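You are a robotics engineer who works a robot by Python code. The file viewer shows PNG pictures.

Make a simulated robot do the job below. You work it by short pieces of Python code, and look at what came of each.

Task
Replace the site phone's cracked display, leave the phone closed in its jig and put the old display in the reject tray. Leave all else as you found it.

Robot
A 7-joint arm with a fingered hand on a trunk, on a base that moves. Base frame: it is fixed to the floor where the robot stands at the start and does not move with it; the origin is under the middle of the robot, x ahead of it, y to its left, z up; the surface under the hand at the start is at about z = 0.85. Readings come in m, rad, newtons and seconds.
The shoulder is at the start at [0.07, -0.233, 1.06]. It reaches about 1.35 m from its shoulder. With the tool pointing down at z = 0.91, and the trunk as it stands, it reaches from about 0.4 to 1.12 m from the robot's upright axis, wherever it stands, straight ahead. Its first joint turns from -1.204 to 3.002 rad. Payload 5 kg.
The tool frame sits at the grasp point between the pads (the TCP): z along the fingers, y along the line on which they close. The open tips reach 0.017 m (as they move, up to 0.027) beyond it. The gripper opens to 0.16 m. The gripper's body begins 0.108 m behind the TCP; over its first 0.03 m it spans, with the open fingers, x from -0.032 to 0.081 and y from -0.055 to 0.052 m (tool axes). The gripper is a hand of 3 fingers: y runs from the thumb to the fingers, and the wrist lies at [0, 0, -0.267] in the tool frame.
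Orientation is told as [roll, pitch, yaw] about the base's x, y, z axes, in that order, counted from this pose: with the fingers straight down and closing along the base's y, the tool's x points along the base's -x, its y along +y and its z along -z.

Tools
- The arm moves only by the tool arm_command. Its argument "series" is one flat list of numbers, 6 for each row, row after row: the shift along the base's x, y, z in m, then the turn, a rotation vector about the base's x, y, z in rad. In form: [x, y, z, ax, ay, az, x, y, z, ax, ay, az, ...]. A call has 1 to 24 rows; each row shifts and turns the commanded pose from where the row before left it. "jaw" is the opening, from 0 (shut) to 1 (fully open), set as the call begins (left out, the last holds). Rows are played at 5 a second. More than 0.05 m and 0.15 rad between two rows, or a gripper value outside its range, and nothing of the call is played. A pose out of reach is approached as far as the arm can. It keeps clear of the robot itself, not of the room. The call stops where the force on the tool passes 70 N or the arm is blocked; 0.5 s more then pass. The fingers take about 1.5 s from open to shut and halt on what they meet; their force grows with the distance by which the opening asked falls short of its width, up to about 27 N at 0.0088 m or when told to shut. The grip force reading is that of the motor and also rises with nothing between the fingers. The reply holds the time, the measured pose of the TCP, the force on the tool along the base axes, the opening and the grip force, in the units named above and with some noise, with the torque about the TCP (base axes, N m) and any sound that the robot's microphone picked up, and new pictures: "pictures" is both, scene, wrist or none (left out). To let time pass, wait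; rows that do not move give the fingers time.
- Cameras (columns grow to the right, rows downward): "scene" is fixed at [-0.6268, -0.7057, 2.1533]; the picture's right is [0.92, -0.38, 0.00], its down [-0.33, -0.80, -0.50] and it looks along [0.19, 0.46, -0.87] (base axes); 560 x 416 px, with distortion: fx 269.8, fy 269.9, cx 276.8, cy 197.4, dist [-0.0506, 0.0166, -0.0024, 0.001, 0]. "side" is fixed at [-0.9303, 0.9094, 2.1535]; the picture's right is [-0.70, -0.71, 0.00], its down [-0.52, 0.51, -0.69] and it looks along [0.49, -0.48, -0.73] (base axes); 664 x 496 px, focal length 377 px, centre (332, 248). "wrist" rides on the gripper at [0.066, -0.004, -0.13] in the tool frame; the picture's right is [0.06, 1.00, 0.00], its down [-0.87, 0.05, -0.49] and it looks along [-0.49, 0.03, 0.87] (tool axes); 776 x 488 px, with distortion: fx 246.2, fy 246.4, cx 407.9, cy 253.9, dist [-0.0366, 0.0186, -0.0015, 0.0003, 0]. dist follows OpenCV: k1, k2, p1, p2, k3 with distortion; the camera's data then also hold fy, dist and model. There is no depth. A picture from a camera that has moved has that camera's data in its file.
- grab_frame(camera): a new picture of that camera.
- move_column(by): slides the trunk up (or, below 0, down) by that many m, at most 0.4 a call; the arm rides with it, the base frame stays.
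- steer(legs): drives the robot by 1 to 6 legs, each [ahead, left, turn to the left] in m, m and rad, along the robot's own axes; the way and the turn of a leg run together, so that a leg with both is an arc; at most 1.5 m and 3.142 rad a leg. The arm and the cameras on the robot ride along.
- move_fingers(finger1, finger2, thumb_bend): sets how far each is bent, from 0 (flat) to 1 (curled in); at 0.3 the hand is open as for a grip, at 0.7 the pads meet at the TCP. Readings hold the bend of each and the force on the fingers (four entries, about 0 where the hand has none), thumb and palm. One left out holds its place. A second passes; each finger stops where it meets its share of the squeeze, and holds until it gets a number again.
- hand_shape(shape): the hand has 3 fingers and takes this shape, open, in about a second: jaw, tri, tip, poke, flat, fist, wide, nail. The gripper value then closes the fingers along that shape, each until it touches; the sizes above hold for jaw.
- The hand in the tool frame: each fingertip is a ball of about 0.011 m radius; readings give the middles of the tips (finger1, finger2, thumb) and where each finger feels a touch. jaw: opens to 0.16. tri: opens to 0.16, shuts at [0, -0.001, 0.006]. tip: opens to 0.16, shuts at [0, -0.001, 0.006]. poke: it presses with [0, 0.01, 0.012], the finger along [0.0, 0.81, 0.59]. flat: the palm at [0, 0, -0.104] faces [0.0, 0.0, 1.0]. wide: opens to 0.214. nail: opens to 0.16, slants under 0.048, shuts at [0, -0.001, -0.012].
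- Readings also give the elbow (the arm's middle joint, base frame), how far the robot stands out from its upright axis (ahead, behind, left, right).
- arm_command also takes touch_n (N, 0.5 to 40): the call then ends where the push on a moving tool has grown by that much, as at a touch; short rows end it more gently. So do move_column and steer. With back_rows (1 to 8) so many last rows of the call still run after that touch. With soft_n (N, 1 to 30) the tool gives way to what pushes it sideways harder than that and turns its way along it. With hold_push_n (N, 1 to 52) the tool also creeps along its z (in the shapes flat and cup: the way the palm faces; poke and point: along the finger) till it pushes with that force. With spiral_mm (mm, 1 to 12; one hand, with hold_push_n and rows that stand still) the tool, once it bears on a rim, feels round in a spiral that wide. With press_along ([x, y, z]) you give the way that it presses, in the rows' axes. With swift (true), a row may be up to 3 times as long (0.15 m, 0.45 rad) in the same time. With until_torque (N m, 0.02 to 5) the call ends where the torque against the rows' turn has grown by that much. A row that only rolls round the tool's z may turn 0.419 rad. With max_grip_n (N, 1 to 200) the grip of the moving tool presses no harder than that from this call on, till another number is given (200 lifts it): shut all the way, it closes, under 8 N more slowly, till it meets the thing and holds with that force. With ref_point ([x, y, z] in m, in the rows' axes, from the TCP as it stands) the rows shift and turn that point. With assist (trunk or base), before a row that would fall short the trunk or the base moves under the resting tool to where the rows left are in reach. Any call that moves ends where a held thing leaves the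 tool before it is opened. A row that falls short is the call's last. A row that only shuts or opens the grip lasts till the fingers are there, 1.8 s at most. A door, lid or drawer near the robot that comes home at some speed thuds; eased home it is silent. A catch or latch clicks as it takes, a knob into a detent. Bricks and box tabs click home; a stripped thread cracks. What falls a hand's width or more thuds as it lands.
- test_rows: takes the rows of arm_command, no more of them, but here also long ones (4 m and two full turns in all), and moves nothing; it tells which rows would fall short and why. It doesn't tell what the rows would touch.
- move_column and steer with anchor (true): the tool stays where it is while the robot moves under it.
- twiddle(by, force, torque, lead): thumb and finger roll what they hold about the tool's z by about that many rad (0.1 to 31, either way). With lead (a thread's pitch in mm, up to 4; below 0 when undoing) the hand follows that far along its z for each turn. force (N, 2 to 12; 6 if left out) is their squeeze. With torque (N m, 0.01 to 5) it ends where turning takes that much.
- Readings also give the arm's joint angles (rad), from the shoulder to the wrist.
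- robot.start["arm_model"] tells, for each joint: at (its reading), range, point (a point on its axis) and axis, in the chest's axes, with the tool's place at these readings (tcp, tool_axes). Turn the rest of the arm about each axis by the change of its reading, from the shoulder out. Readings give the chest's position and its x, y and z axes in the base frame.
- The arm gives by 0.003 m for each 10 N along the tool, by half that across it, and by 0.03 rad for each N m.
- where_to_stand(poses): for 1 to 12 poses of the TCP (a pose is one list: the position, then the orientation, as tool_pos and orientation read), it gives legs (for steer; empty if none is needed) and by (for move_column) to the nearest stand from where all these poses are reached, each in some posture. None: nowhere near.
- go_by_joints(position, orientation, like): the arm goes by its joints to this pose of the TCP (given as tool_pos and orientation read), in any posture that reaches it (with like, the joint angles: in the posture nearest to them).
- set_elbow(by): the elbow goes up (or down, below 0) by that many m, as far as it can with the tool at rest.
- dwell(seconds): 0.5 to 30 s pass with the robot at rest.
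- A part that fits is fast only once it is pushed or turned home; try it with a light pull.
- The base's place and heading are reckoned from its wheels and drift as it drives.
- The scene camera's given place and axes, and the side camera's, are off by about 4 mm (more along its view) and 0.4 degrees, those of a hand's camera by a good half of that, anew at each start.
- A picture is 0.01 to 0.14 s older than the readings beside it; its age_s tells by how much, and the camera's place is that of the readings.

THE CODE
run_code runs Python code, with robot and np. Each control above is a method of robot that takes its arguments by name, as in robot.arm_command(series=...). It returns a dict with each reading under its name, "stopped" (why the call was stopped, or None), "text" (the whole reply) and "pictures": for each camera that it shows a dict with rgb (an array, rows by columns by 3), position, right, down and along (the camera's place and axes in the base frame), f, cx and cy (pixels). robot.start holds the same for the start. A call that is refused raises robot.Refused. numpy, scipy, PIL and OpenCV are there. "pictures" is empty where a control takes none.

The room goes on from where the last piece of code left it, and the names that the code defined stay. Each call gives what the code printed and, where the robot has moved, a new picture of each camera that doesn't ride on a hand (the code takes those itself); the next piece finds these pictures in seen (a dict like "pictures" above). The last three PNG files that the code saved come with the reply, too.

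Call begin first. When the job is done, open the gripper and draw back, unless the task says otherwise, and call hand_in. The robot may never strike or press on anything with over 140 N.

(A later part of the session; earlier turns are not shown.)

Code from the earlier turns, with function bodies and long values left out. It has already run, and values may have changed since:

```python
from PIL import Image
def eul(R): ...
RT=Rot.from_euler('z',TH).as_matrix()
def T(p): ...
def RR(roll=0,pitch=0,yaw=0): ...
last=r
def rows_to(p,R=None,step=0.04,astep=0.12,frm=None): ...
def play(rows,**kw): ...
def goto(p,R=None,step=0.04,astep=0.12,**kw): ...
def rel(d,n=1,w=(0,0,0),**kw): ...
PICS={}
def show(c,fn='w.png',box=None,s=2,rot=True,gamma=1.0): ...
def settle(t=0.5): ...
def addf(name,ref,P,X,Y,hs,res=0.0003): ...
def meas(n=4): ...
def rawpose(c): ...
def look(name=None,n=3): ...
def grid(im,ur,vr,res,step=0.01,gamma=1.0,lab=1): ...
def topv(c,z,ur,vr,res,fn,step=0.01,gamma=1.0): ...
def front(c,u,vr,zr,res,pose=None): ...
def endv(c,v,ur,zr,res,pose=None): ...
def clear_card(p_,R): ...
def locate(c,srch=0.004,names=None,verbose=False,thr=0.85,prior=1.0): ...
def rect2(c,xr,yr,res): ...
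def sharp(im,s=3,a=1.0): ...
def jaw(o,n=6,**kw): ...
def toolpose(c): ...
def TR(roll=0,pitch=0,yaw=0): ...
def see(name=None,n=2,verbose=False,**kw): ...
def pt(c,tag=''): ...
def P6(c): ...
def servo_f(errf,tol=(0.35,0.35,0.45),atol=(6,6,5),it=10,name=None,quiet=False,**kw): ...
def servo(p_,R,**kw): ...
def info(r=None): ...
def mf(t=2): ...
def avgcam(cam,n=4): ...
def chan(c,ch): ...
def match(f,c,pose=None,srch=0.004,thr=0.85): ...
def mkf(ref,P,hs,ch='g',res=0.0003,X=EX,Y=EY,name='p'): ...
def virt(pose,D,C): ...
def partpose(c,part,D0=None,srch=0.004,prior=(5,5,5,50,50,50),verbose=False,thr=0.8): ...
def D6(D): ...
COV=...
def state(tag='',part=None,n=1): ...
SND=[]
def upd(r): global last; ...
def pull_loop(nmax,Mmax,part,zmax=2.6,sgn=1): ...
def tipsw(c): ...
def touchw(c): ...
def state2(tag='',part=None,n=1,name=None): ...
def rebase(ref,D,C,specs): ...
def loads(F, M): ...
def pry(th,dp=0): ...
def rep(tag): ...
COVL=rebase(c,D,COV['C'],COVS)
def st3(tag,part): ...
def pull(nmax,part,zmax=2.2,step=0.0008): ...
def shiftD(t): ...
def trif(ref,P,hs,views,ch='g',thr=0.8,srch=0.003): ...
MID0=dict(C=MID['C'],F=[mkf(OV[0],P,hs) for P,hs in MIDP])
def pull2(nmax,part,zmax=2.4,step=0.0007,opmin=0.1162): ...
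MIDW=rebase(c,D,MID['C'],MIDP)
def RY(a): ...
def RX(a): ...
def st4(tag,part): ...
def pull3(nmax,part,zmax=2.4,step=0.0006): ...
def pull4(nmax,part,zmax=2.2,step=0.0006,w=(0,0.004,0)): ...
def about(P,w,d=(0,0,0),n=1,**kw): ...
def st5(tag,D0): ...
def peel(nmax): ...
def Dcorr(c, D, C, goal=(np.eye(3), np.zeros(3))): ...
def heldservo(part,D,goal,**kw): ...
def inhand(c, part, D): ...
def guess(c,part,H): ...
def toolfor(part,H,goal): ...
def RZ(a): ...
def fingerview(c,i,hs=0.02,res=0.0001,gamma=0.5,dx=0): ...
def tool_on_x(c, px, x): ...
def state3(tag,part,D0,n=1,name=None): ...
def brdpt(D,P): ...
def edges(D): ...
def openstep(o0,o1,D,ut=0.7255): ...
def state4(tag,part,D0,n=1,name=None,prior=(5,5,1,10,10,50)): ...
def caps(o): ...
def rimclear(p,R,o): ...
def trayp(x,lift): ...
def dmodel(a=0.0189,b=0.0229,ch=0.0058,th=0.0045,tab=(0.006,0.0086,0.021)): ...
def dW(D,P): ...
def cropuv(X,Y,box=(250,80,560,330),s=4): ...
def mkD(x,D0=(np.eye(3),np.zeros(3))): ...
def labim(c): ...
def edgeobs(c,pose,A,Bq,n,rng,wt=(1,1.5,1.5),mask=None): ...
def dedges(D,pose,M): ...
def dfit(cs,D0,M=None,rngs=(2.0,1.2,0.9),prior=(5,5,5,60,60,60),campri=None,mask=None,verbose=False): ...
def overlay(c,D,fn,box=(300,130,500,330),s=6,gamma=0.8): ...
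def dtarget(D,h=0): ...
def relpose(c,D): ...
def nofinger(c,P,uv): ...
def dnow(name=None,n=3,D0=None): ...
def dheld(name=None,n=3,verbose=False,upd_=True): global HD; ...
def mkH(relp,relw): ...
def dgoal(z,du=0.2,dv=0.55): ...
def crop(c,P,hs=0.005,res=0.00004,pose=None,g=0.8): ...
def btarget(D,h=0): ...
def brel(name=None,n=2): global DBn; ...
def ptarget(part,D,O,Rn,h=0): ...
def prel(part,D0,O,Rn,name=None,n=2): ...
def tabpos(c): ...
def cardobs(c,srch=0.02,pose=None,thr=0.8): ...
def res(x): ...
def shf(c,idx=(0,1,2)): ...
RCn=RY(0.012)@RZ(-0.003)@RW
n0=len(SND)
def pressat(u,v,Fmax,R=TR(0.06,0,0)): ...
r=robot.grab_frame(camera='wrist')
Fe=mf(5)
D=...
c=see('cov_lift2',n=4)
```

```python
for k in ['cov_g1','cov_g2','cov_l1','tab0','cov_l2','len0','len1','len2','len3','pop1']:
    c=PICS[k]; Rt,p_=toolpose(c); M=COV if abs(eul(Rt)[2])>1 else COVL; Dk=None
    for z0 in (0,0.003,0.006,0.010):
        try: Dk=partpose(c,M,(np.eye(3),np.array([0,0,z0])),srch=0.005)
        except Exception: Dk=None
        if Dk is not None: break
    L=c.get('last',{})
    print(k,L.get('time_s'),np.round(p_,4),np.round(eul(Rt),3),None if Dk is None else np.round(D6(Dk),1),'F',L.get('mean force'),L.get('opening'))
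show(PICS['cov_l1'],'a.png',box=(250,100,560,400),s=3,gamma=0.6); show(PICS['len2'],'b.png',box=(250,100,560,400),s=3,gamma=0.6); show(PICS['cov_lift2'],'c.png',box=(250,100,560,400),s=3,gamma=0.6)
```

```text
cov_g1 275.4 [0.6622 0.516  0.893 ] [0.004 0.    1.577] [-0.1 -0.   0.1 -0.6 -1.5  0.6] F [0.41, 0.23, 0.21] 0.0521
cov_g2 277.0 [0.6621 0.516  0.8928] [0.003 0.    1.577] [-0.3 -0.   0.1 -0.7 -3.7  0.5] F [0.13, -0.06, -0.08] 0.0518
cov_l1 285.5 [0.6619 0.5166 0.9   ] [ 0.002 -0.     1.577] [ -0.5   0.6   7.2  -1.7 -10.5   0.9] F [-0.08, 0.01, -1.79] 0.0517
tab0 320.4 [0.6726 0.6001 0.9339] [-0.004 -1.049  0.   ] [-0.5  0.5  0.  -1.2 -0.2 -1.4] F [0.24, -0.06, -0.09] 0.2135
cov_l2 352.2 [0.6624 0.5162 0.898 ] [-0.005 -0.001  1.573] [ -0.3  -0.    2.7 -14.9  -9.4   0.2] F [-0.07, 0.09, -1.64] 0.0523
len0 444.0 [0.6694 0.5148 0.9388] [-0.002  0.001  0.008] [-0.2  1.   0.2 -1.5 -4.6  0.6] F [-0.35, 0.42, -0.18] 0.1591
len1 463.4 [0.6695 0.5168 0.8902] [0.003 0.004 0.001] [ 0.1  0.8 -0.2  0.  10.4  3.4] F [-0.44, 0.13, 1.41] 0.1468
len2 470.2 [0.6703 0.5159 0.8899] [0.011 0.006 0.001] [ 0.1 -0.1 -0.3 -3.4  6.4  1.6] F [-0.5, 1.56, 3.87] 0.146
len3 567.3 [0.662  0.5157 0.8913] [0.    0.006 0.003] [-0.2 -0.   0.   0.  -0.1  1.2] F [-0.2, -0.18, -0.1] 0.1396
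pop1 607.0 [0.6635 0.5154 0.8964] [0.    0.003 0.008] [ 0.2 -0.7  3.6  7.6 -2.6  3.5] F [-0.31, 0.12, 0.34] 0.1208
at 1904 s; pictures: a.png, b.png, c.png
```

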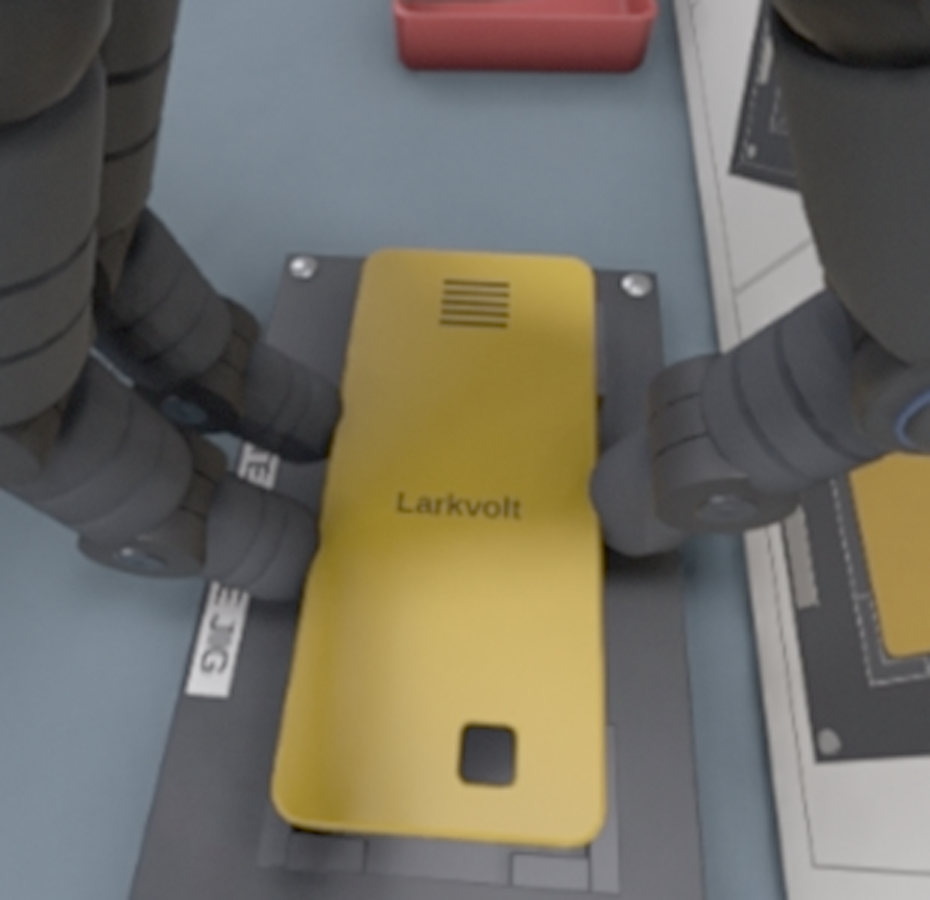

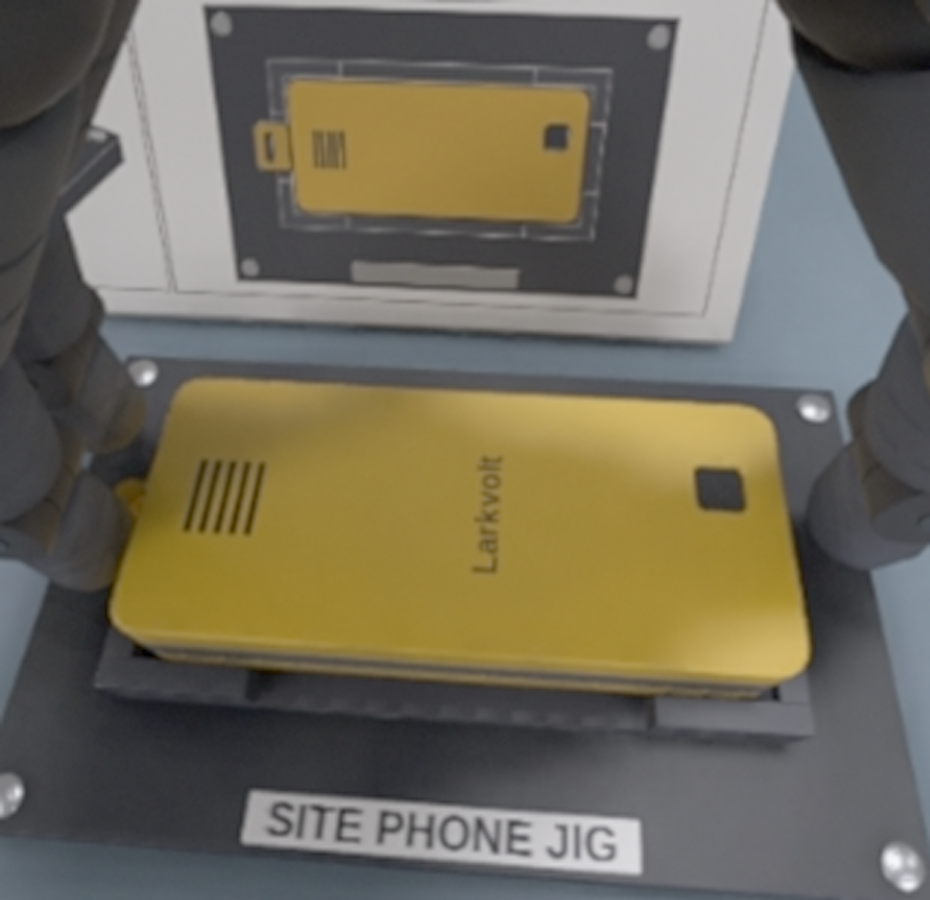

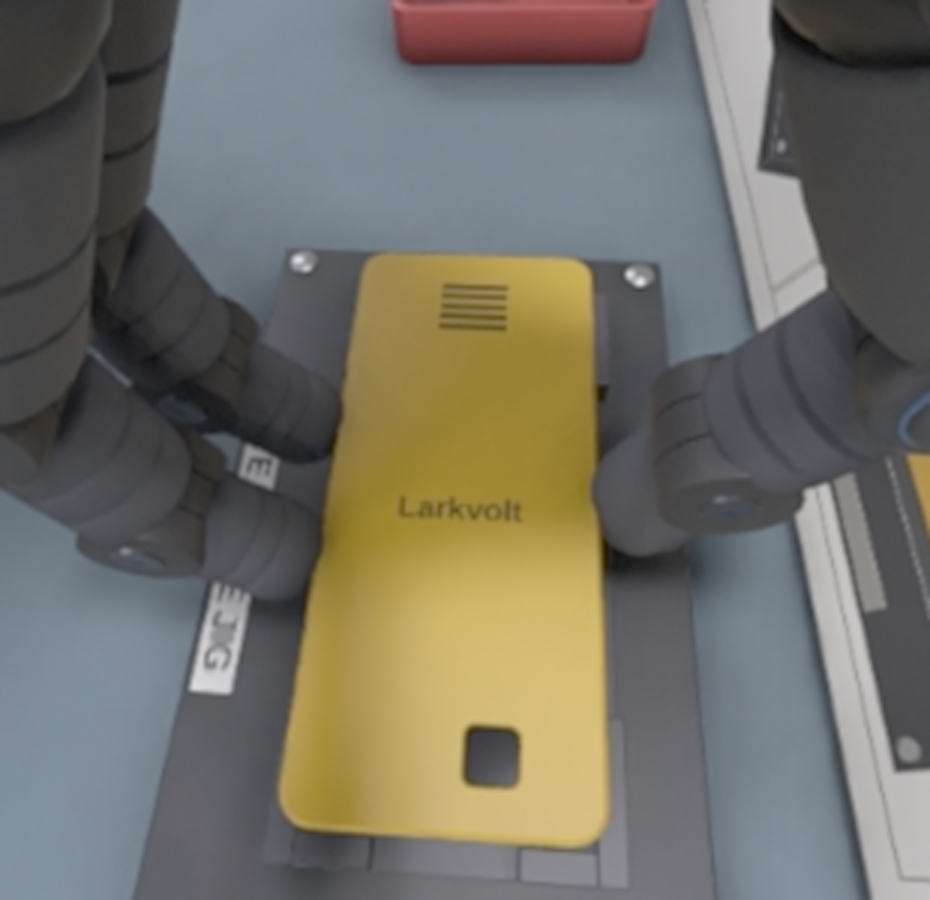

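```python
import inspect
rel((0.0004,0.0003,0),1); F,c,D=state3('ctr',COV,D)
rel((0,0,0.001),1); F,c,D=state3('up1',COV,D)
print(F-Fe)
show(c,'w.png',s=1.5)
```

```text
ctr F [ 0.7 -0.5 -1.6] tool [661.7 516.7 897.3] [0.012 0.001 1.568] part [ -0.4   0.4   3.1  -1.6 -12.5   2.6] ff [2.6, 2.5, 5.8] open 0.0526 
      tips [[625.3, 501.6, 892.3], [625.5, 531.9, 892.9], [699.5, 516.2, 892.3]] touch [[634.6, 501.7, 893.0], [633.7, 531.8, 892.5], [689.4, 517.2, 893.4]]
up1 F [-0.1  0.1 -1.3] tool [662.6 516.7 898.9] [ 0.014 -0.002  1.568] part [ 0.3  0.5  4.8  3.8 -9.4  2.7] ff [2.7, 2.7, 5.5] open 0.0526 
      tips [[626.1, 501.6, 894.0], [626.3, 531.9, 894.7], [700.4, 516.2, 893.9]] touch [[634.5, 500.8, 893.3], [634.8, 532.1, 894.1], [690.7, 516.9, 894.2]]
[ 0.0771  0.2293 -1.28  ]
at 1907 s; pictures: scene, side, w.png
```

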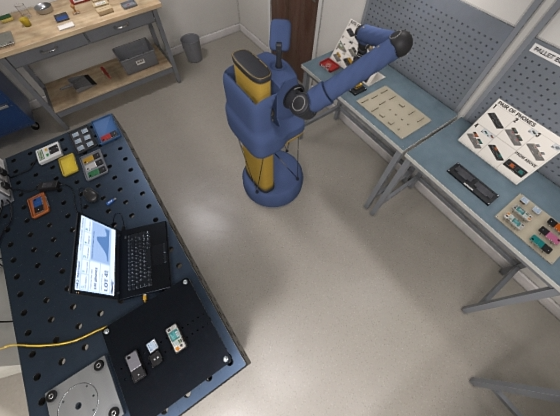

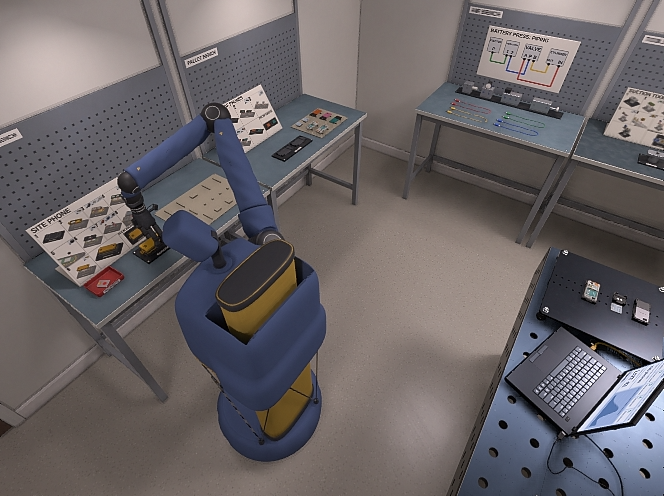

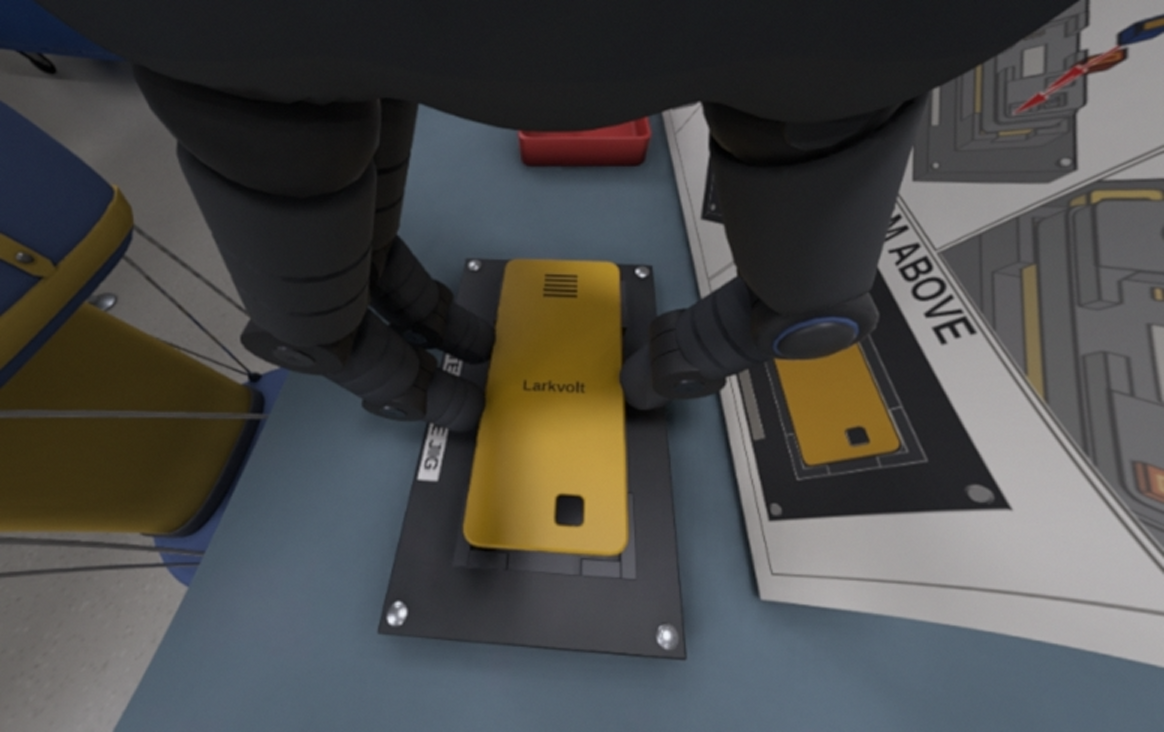

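```python
print(mf(4)-Fe)
rel((-0.0003,0,-0.001),1); F,c,D=state3('d0',COV,D)
for i in range(10):
    r=rel((0,0,-0.0006),1); F,c,D=state3('d%d'%(i+1),COV,D)
    if F[2]>2.5 or r['stopped'] or np.hypot(F[0],F[1])>4: break
```

```text
[ 0.1865  0.0642 -1.62  ]
d0 F [ 0.  -0.3 -1.2] tool [661.9 516.9 898.3] [ 0.013 -0.     1.568] part [-0.4  0.8  4.1 11.1 -9.9  3.7] ff [2.7, 2.8, 5.4] open 0.0526 
      tips [[625.4, 501.8, 893.4], [625.6, 532.1, 894.0], [699.7, 516.4, 893.3]] touch [[632.8, 501.8, 894.2], [633.4, 532.4, 893.5], [690.1, 516.8, 893.5]]
d1 F [ 0.2 -0.3 -1.1] tool [662.1 516.3 897.2] [ 0.014 -0.001  1.568] part [ -0.1   0.2   3.1  17.8 -12.7   3.1] ff [2.7, 2.9, 5.5] open 0.0526 
      tips [[625.7, 501.2, 892.3], [625.9, 531.5, 893.0], [699.9, 515.8, 892.2]] touch [[634.2, 501.5, 892.4], [634.3, 532.3, 892.8], [690.0, 515.9, 892.9]]
d2 F [-0.1 -0.7 -1.1] tool [662.7 516.7 896.6] [0.013 0.001 1.569] part [ 0.4  0.6  2.5 29.   1.2  6.2] ff [2.7, 3.2, 5.7] open 0.0526 
      tips [[626.3, 501.6, 891.6], [626.5, 531.9, 892.2], [700.5, 516.3, 891.6]] touch [[635.8, 500.9, 891.6], [634.7, 531.7, 891.9], [690.8, 516.2, 892.5]]
d3 F [-0.3 -0.3  0.4] tool [662.6 516.3 896.1] [0.013 0.001 1.569] part [ 0.3  0.3  2.2 28.5  3.7  4.9] ff [2.7, 3.2, 5.8] open 0.0526 
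      tips [[626.2, 501.2, 891.2], [626.3, 531.5, 891.8], [700.4, 515.9, 891.1]] touch [[634.5, 502.0, 891.3], [634.5, 531.4, 891.5], [690.8, 516.6, 891.6]]
d4 F [ 0.  -0.2 -1.1] tool [661.9 516.5 895.5] [0.012 0.001 1.569] part [-0.3  0.3  1.3  5.5 -6.3  2.7] ff [2.8, 3.1, 5.8] open 0.0526 
      tips [[625.5, 501.4, 890.5], [625.7, 531.7, 891.1], [699.8, 516.0, 890.5]] touch [[635.2, 500.8, 891.3], [633.3, 531.3, 890.6], [689.3, 516.2, 891.1]]
d5 F [ 0.2 -0.4 -1.6] tool [662.1 516.1 894.7] [0.013 0.002 1.569] part [-0.1 -0.1  0.6 -1.  -6.1  1.6] ff [2.8, 3.1, 5.9] open 0.0526 
      tips [[625.7, 501.0, 889.8], [625.9, 531.3, 890.4], [700.0, 515.6, 889.7]] touch [[634.3, 501.1, 889.8], [634.6, 530.7, 889.8], [690.0, 515.6, 890.2]]
d6 F [ 0.3 -0.  -1.5] tool [662.1 516.1 894.7] [0.013 0.002 1.569] part [-0.  -0.1  0.6 -1.2 -5.8  1.5] ff [2.7, 3.1, 5.8] open 0.0526 
      tips [[625.7, 501.0, 889.8], [625.9, 531.3, 890.4], [700.0, 515.6, 889.7]] touch [[634.8, 501.1, 890.2], [634.4, 529.8, 890.6], [690.4, 516.2, 890.9]]
d7 F [ 1.1 -0.5 -0.2] tool [661.7 516.2 894.4] [0.013 0.001 1.568] part [-0.3 -0.   0.4 -1.3 -6.1  1.9] ff [2.7, 2.6, 6.6] open 0.0526 
      tips [[625.3, 501.1, 889.5], [625.5, 531.4, 890.0], [699.5, 515.7, 889.4]] touch [[634.5, 500.6, 889.2], [634.2, 530.5, 890.4], [690.2, 515.7, 890.1]]
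d8 F [ 2.1 -0.8  2.7] tool [661.4 516.3 893.9] [0.012 0.001 1.568] part [-0.4 -0.   0.4 -1.  -5.7  2.1] ff [2.5, 2.4, 7.0] open 0.0524 
      tips [[625.0, 501.2, 888.9], [625.1, 531.5, 889.5], [699.2, 515.8, 889.0]] touch [[633.9, 501.2, 889.3], [633.4, 531.3, 889.1], [689.6, 516.6, 889.4]]
at 1925 s; pictures: scene, side
```

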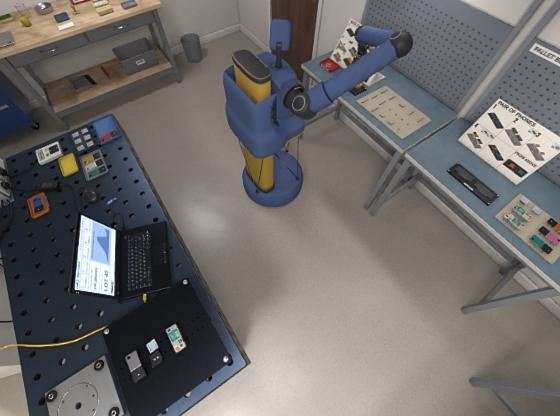

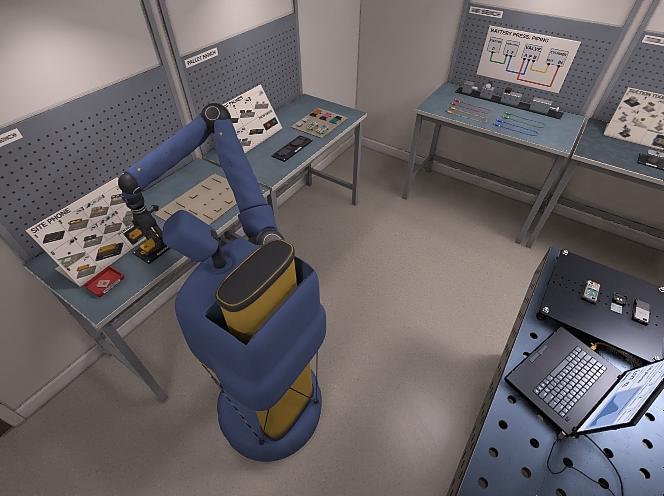

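```python
rel((0.0003,0,0.0003),1)
jaw(0.066,n=6); F,c,D=state3('open',COV,D)
rel((0,0,0.012),4); F,c,D=state3('up',COV,D)
rel((0,0,0.05),3); c=see('fin1',n=2); D=partpose(c,COV,D,verbose=True)
show(c,'w.png',s=1.5); print(SND[-4:])
```

```text
open F [ 0.2 -0.1  0.3] tool [662.2 516.7 893.5] [0.014 0.001 1.568] part [-0.2  0.2  0.4 -1.8 -3.4  2. ] ff [0.1, 0.0, 0.0] open 0.0654 
      tips [[618.7, 502.0, 888.4], [618.6, 532.5, 889.2], [706.0, 516.1, 888.5]] touch []
up F [-0.  -0.2  0.1] tool [661.7 516.8 906.3] [0.012 0.001 1.568] part [-0.2  0.1  0.8 -1.9 -4.3  2.7] ff [0.0, 0.0, 0.1] open 0.0654 
      tips [[618.3, 502.1, 901.1], [618.2, 532.6, 901.9], [705.6, 516.1, 901.4]] touch []
  part [-0.23 -0.1   1.9  -3.41  4.79  3.1 ] feat [0, 1, 2, 3, 4, 5, 6, 7] err [0.05 0.38 0.07 0.06 0.78 0.05 0.06 0.05] sd [0.06 0.08 0.27 3.99 5.83 0.85]
[(885.7, ['out of reach, approached as far as the arm can: row 4 (row 4: joint 3, 4 at its end (1 is at the shoulder); short by 0.008 m and 0.052 rad)']), (983.0, ['heard: pop']), (1641.0, ['heard: snap']), (1764.8, ['heard: snap'])]
at 1932 s; pictures: scene, side, w.png
```

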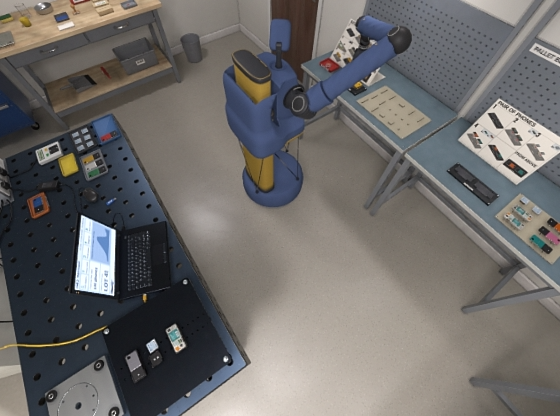

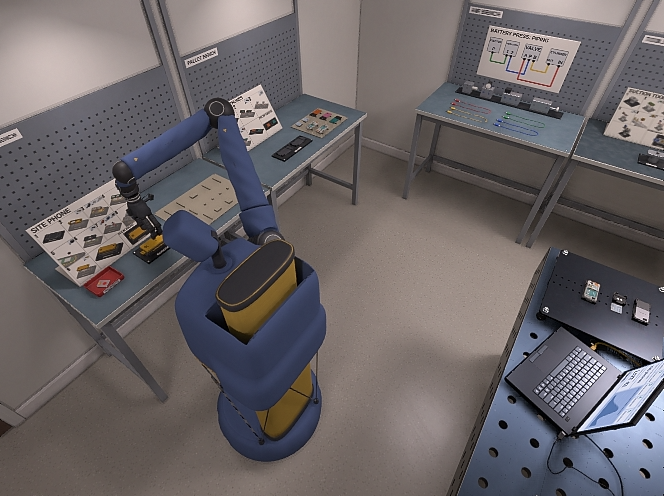

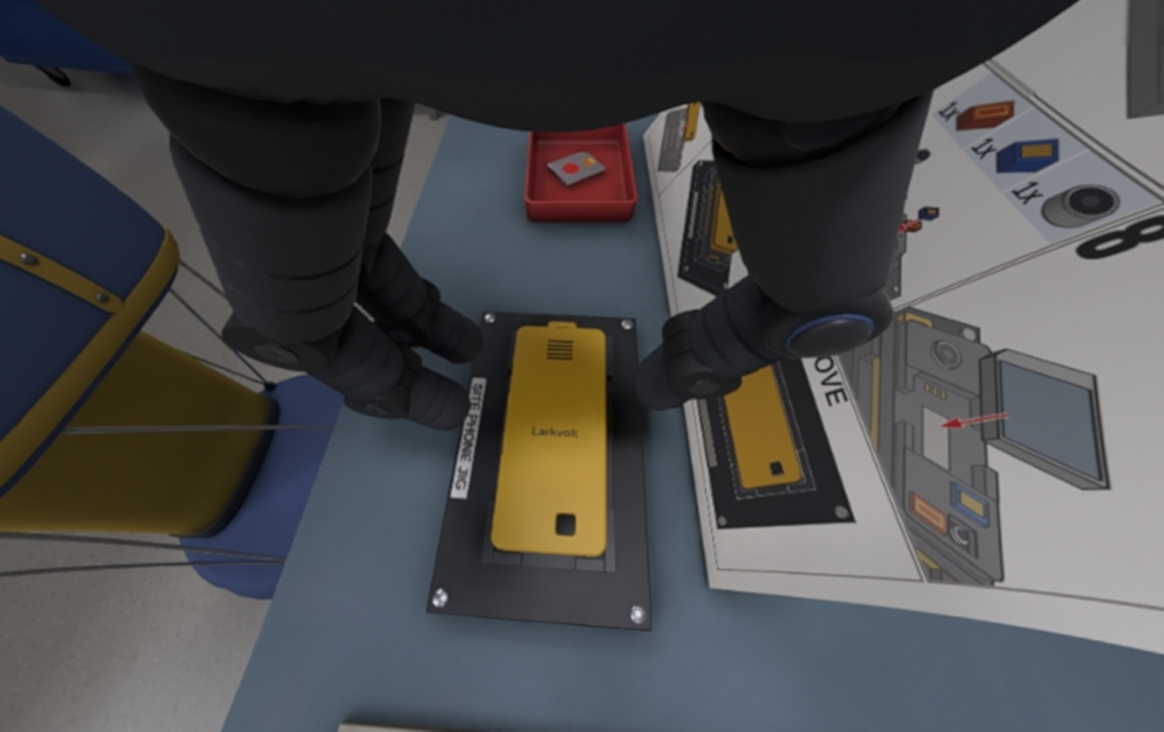

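```python
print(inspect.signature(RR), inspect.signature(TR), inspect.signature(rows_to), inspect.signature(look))
c=PICS['q2']; Rt,p_=toolpose(c); print(np.round(p_,4),np.round(eul(Rt),3))
goto((0.61,0.505,0.985),RT@RCn)
goto((0.61,0.502,0.985),RR(0,0,0))
c=see('fin2',n=1); Rt,p_=toolpose(c); print(np.round(p_,4),np.round(eul(Rt),3), last['joint angles'], last['stopped'])
show(c,'w.png',s=1.5)
```

```text
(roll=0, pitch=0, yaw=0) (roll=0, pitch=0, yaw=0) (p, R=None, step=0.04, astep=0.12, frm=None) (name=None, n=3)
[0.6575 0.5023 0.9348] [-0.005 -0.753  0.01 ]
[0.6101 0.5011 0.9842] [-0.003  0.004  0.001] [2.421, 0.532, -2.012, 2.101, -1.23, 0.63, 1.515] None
at 1937 s; pictures: scene, side, w.png
```

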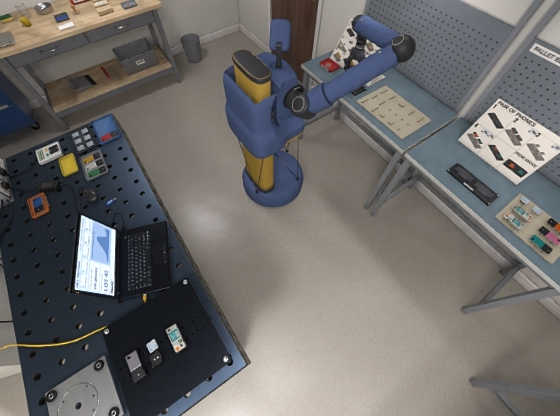

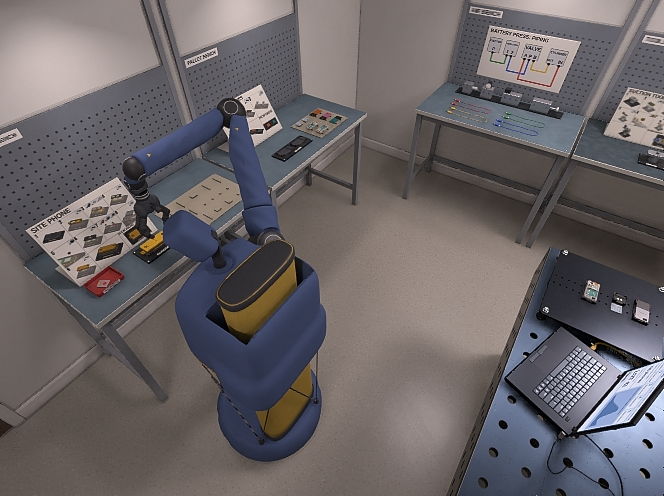

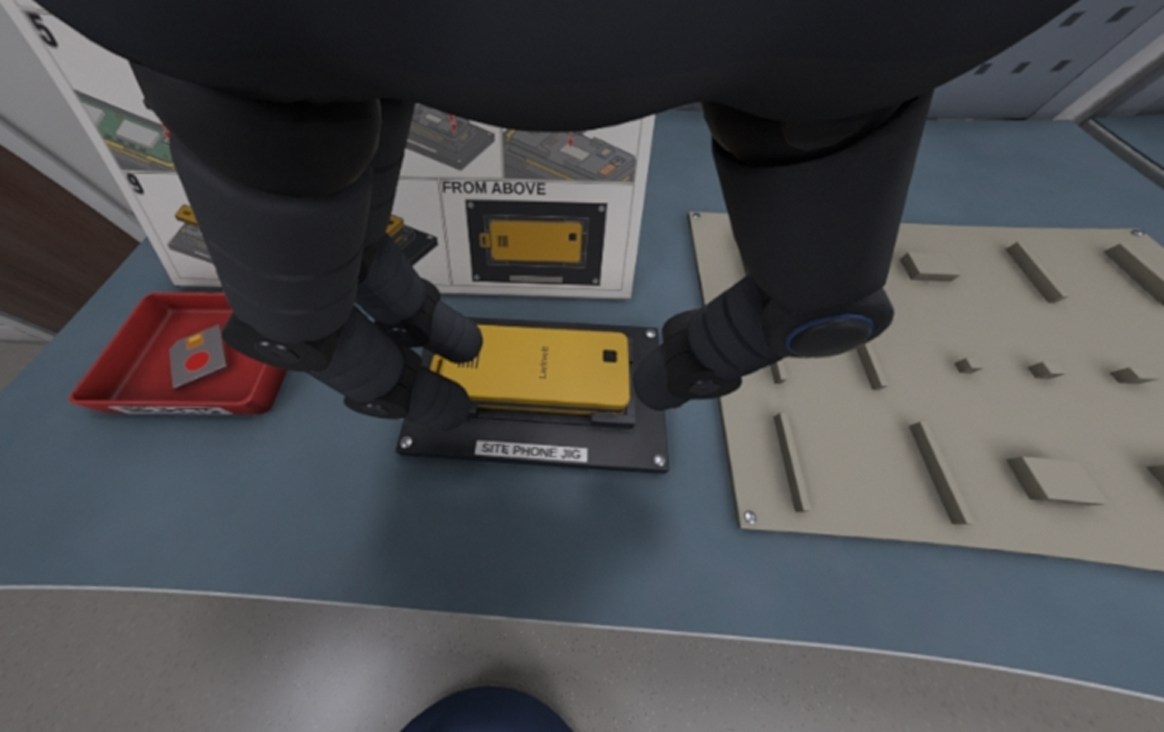

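```python
upd(robot.hand_shape(shape='wide'))
goto((0.635,0.502,0.975),RR(0,-0.75,0))
r=goto((0.657,0.502,0.934),RR(0,-0.75,0),step=0.02); print(r['stopped'],r['contact_force'])
settle(0.5)
c=see('q9',n=3)
ims=[front(PICS[k],0.634,(0.445,0.60),(0.864,0.902),0.00011) for k in ('ph1','q2','q9')]
im=np.vstack(ims); im=255*(np.clip(im,0,255)/255)**0.7
Image.fromarray(im.astype(np.uint8)).save('cmp.png'); show(c,'w.png',s=1.5)
```

```text
None [-0.1, -0.8, -0.1]
at 1942 s; pictures: scene, side, cmp.png, w.png
```

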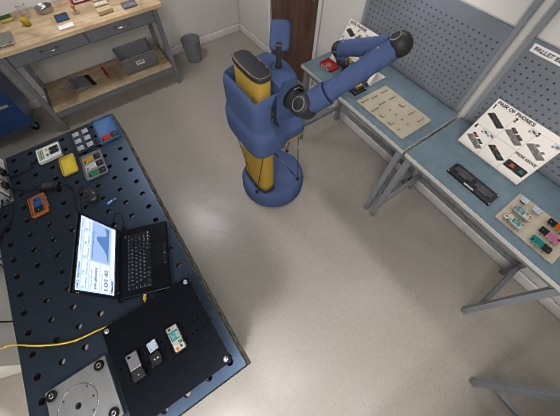

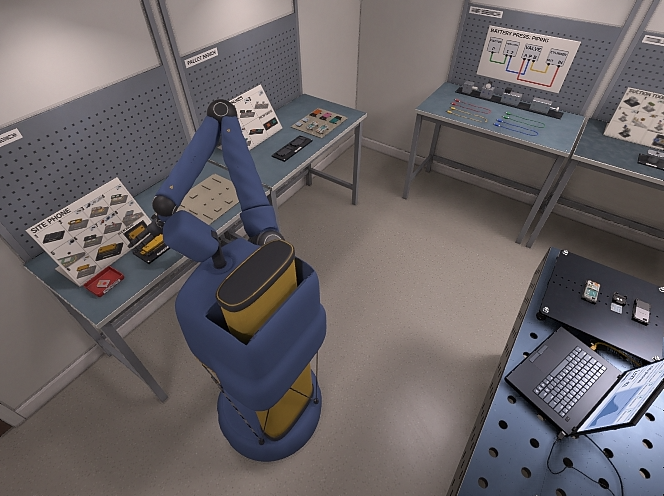

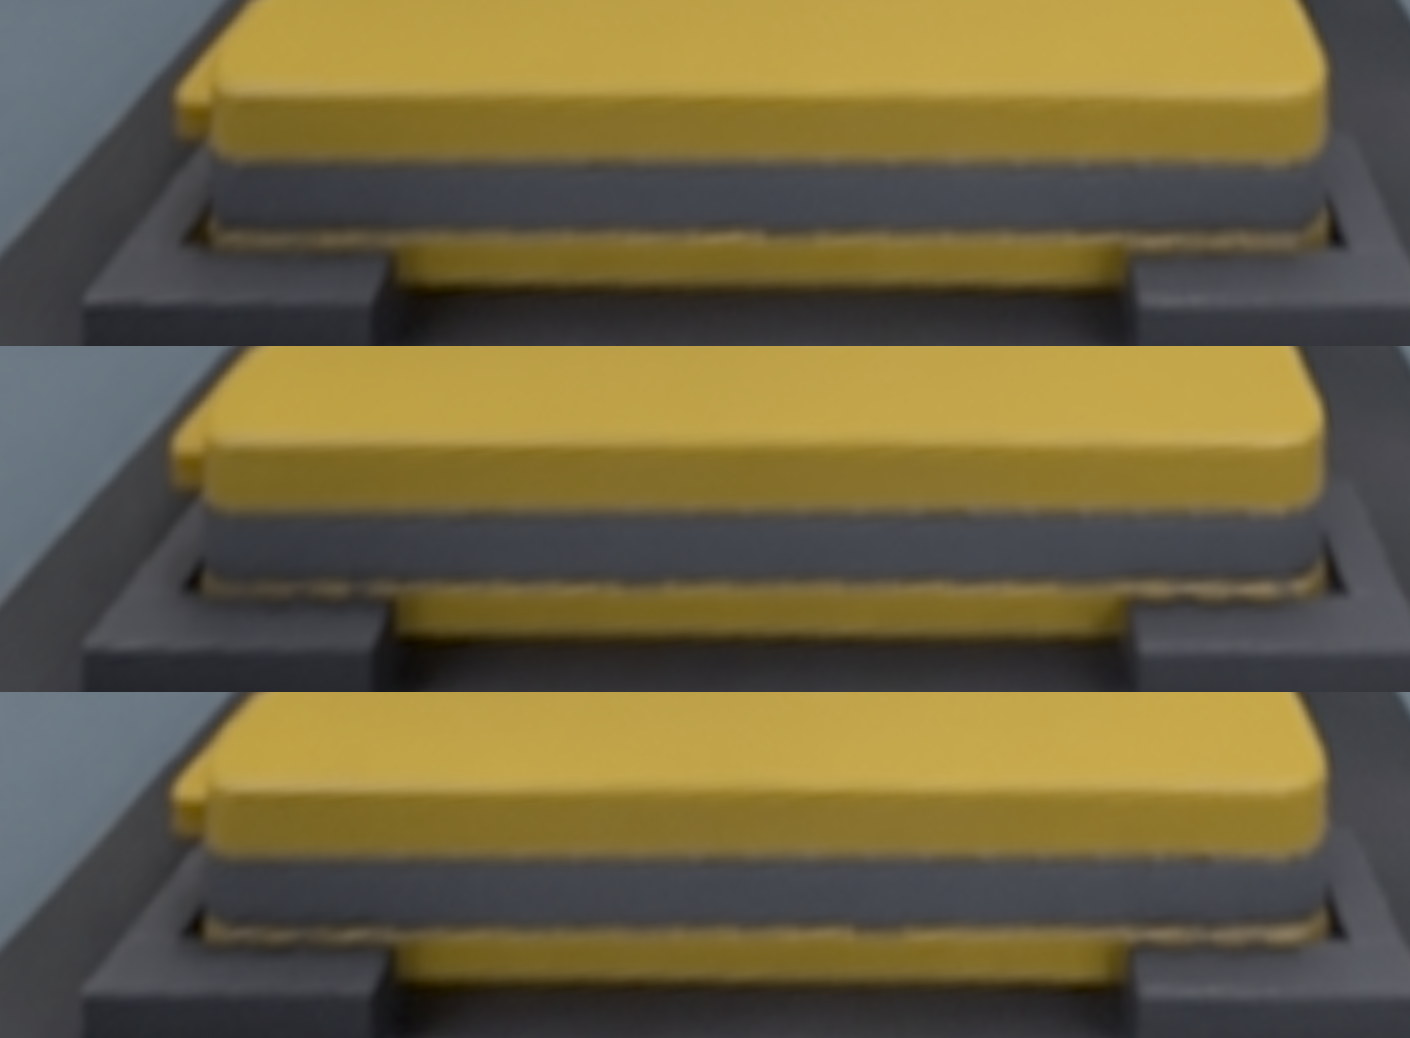

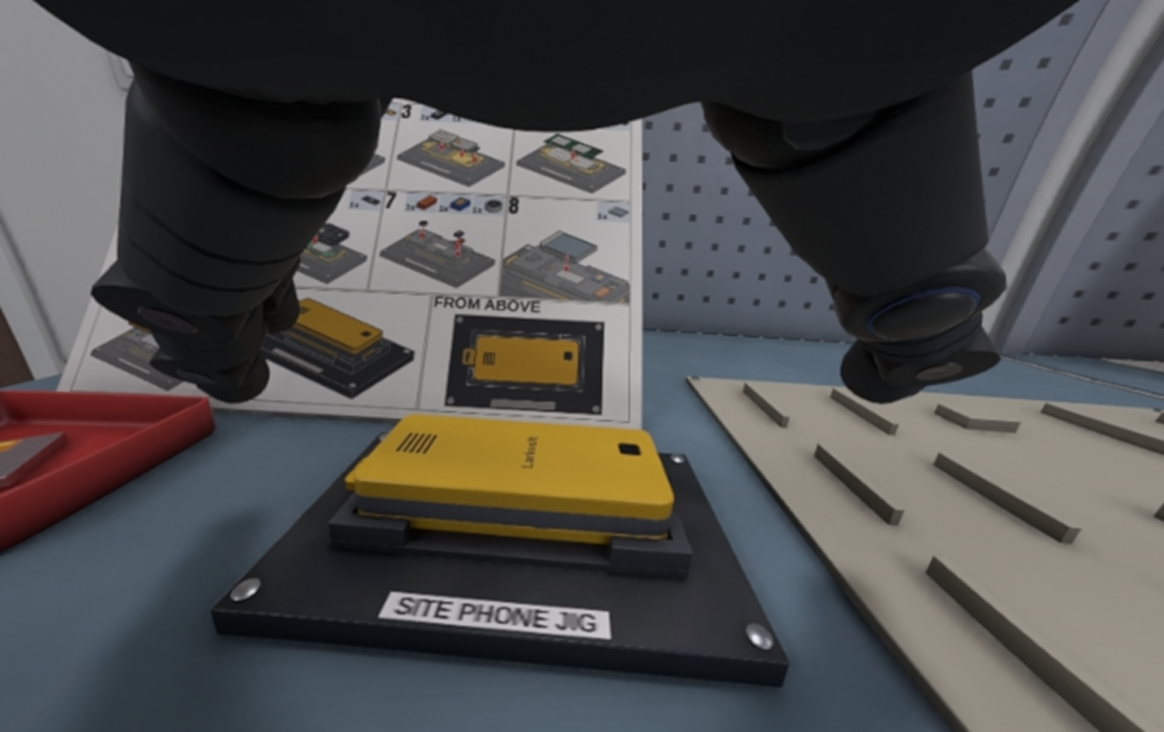

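```python
goto((0.625,0.502,0.985),RR(0,-0.75,0))
goto((0.59,0.502,1.03),RR(0,0,0))
upd(robot.hand_shape(shape='jaw')); jaw(0.16,n=3)
settle(1.0)
c=look('final',2); show(c,'w.png',s=1.5)
print(last['tool_pos'],last['opening'],last['contact_force'],SND[-2:])
```

```text
[0.4756, 0.6101, 1.0318] 0.1592 [-0.3, 0.1, 0.1] [(1641.0, ['heard: snap']), (1764.8, ['heard: snap'])]
at 1948 s; pictures: scene, side, w.png
```

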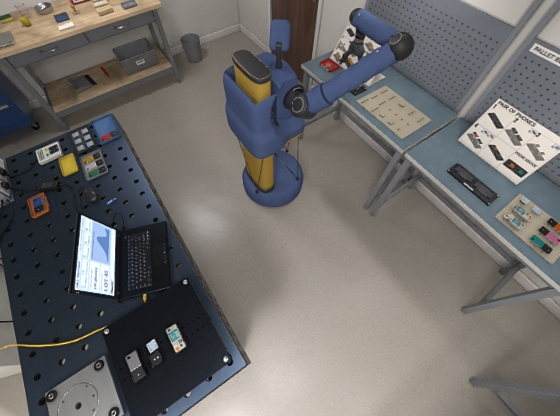

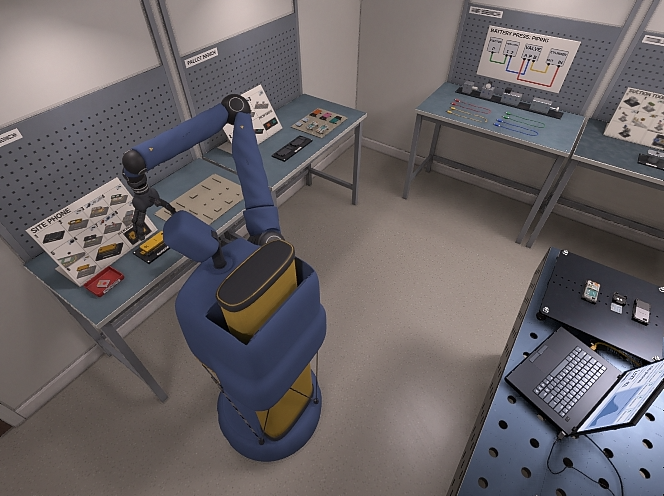

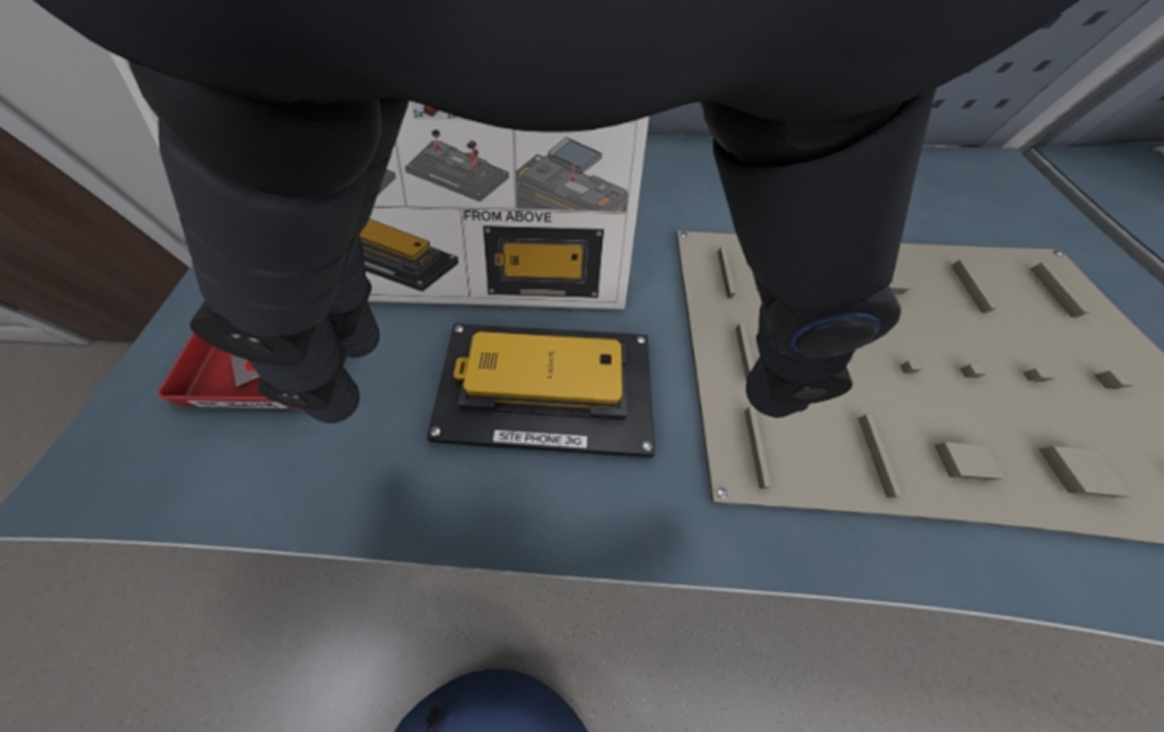

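Request:
hand_in()

```text
Handed in.
```

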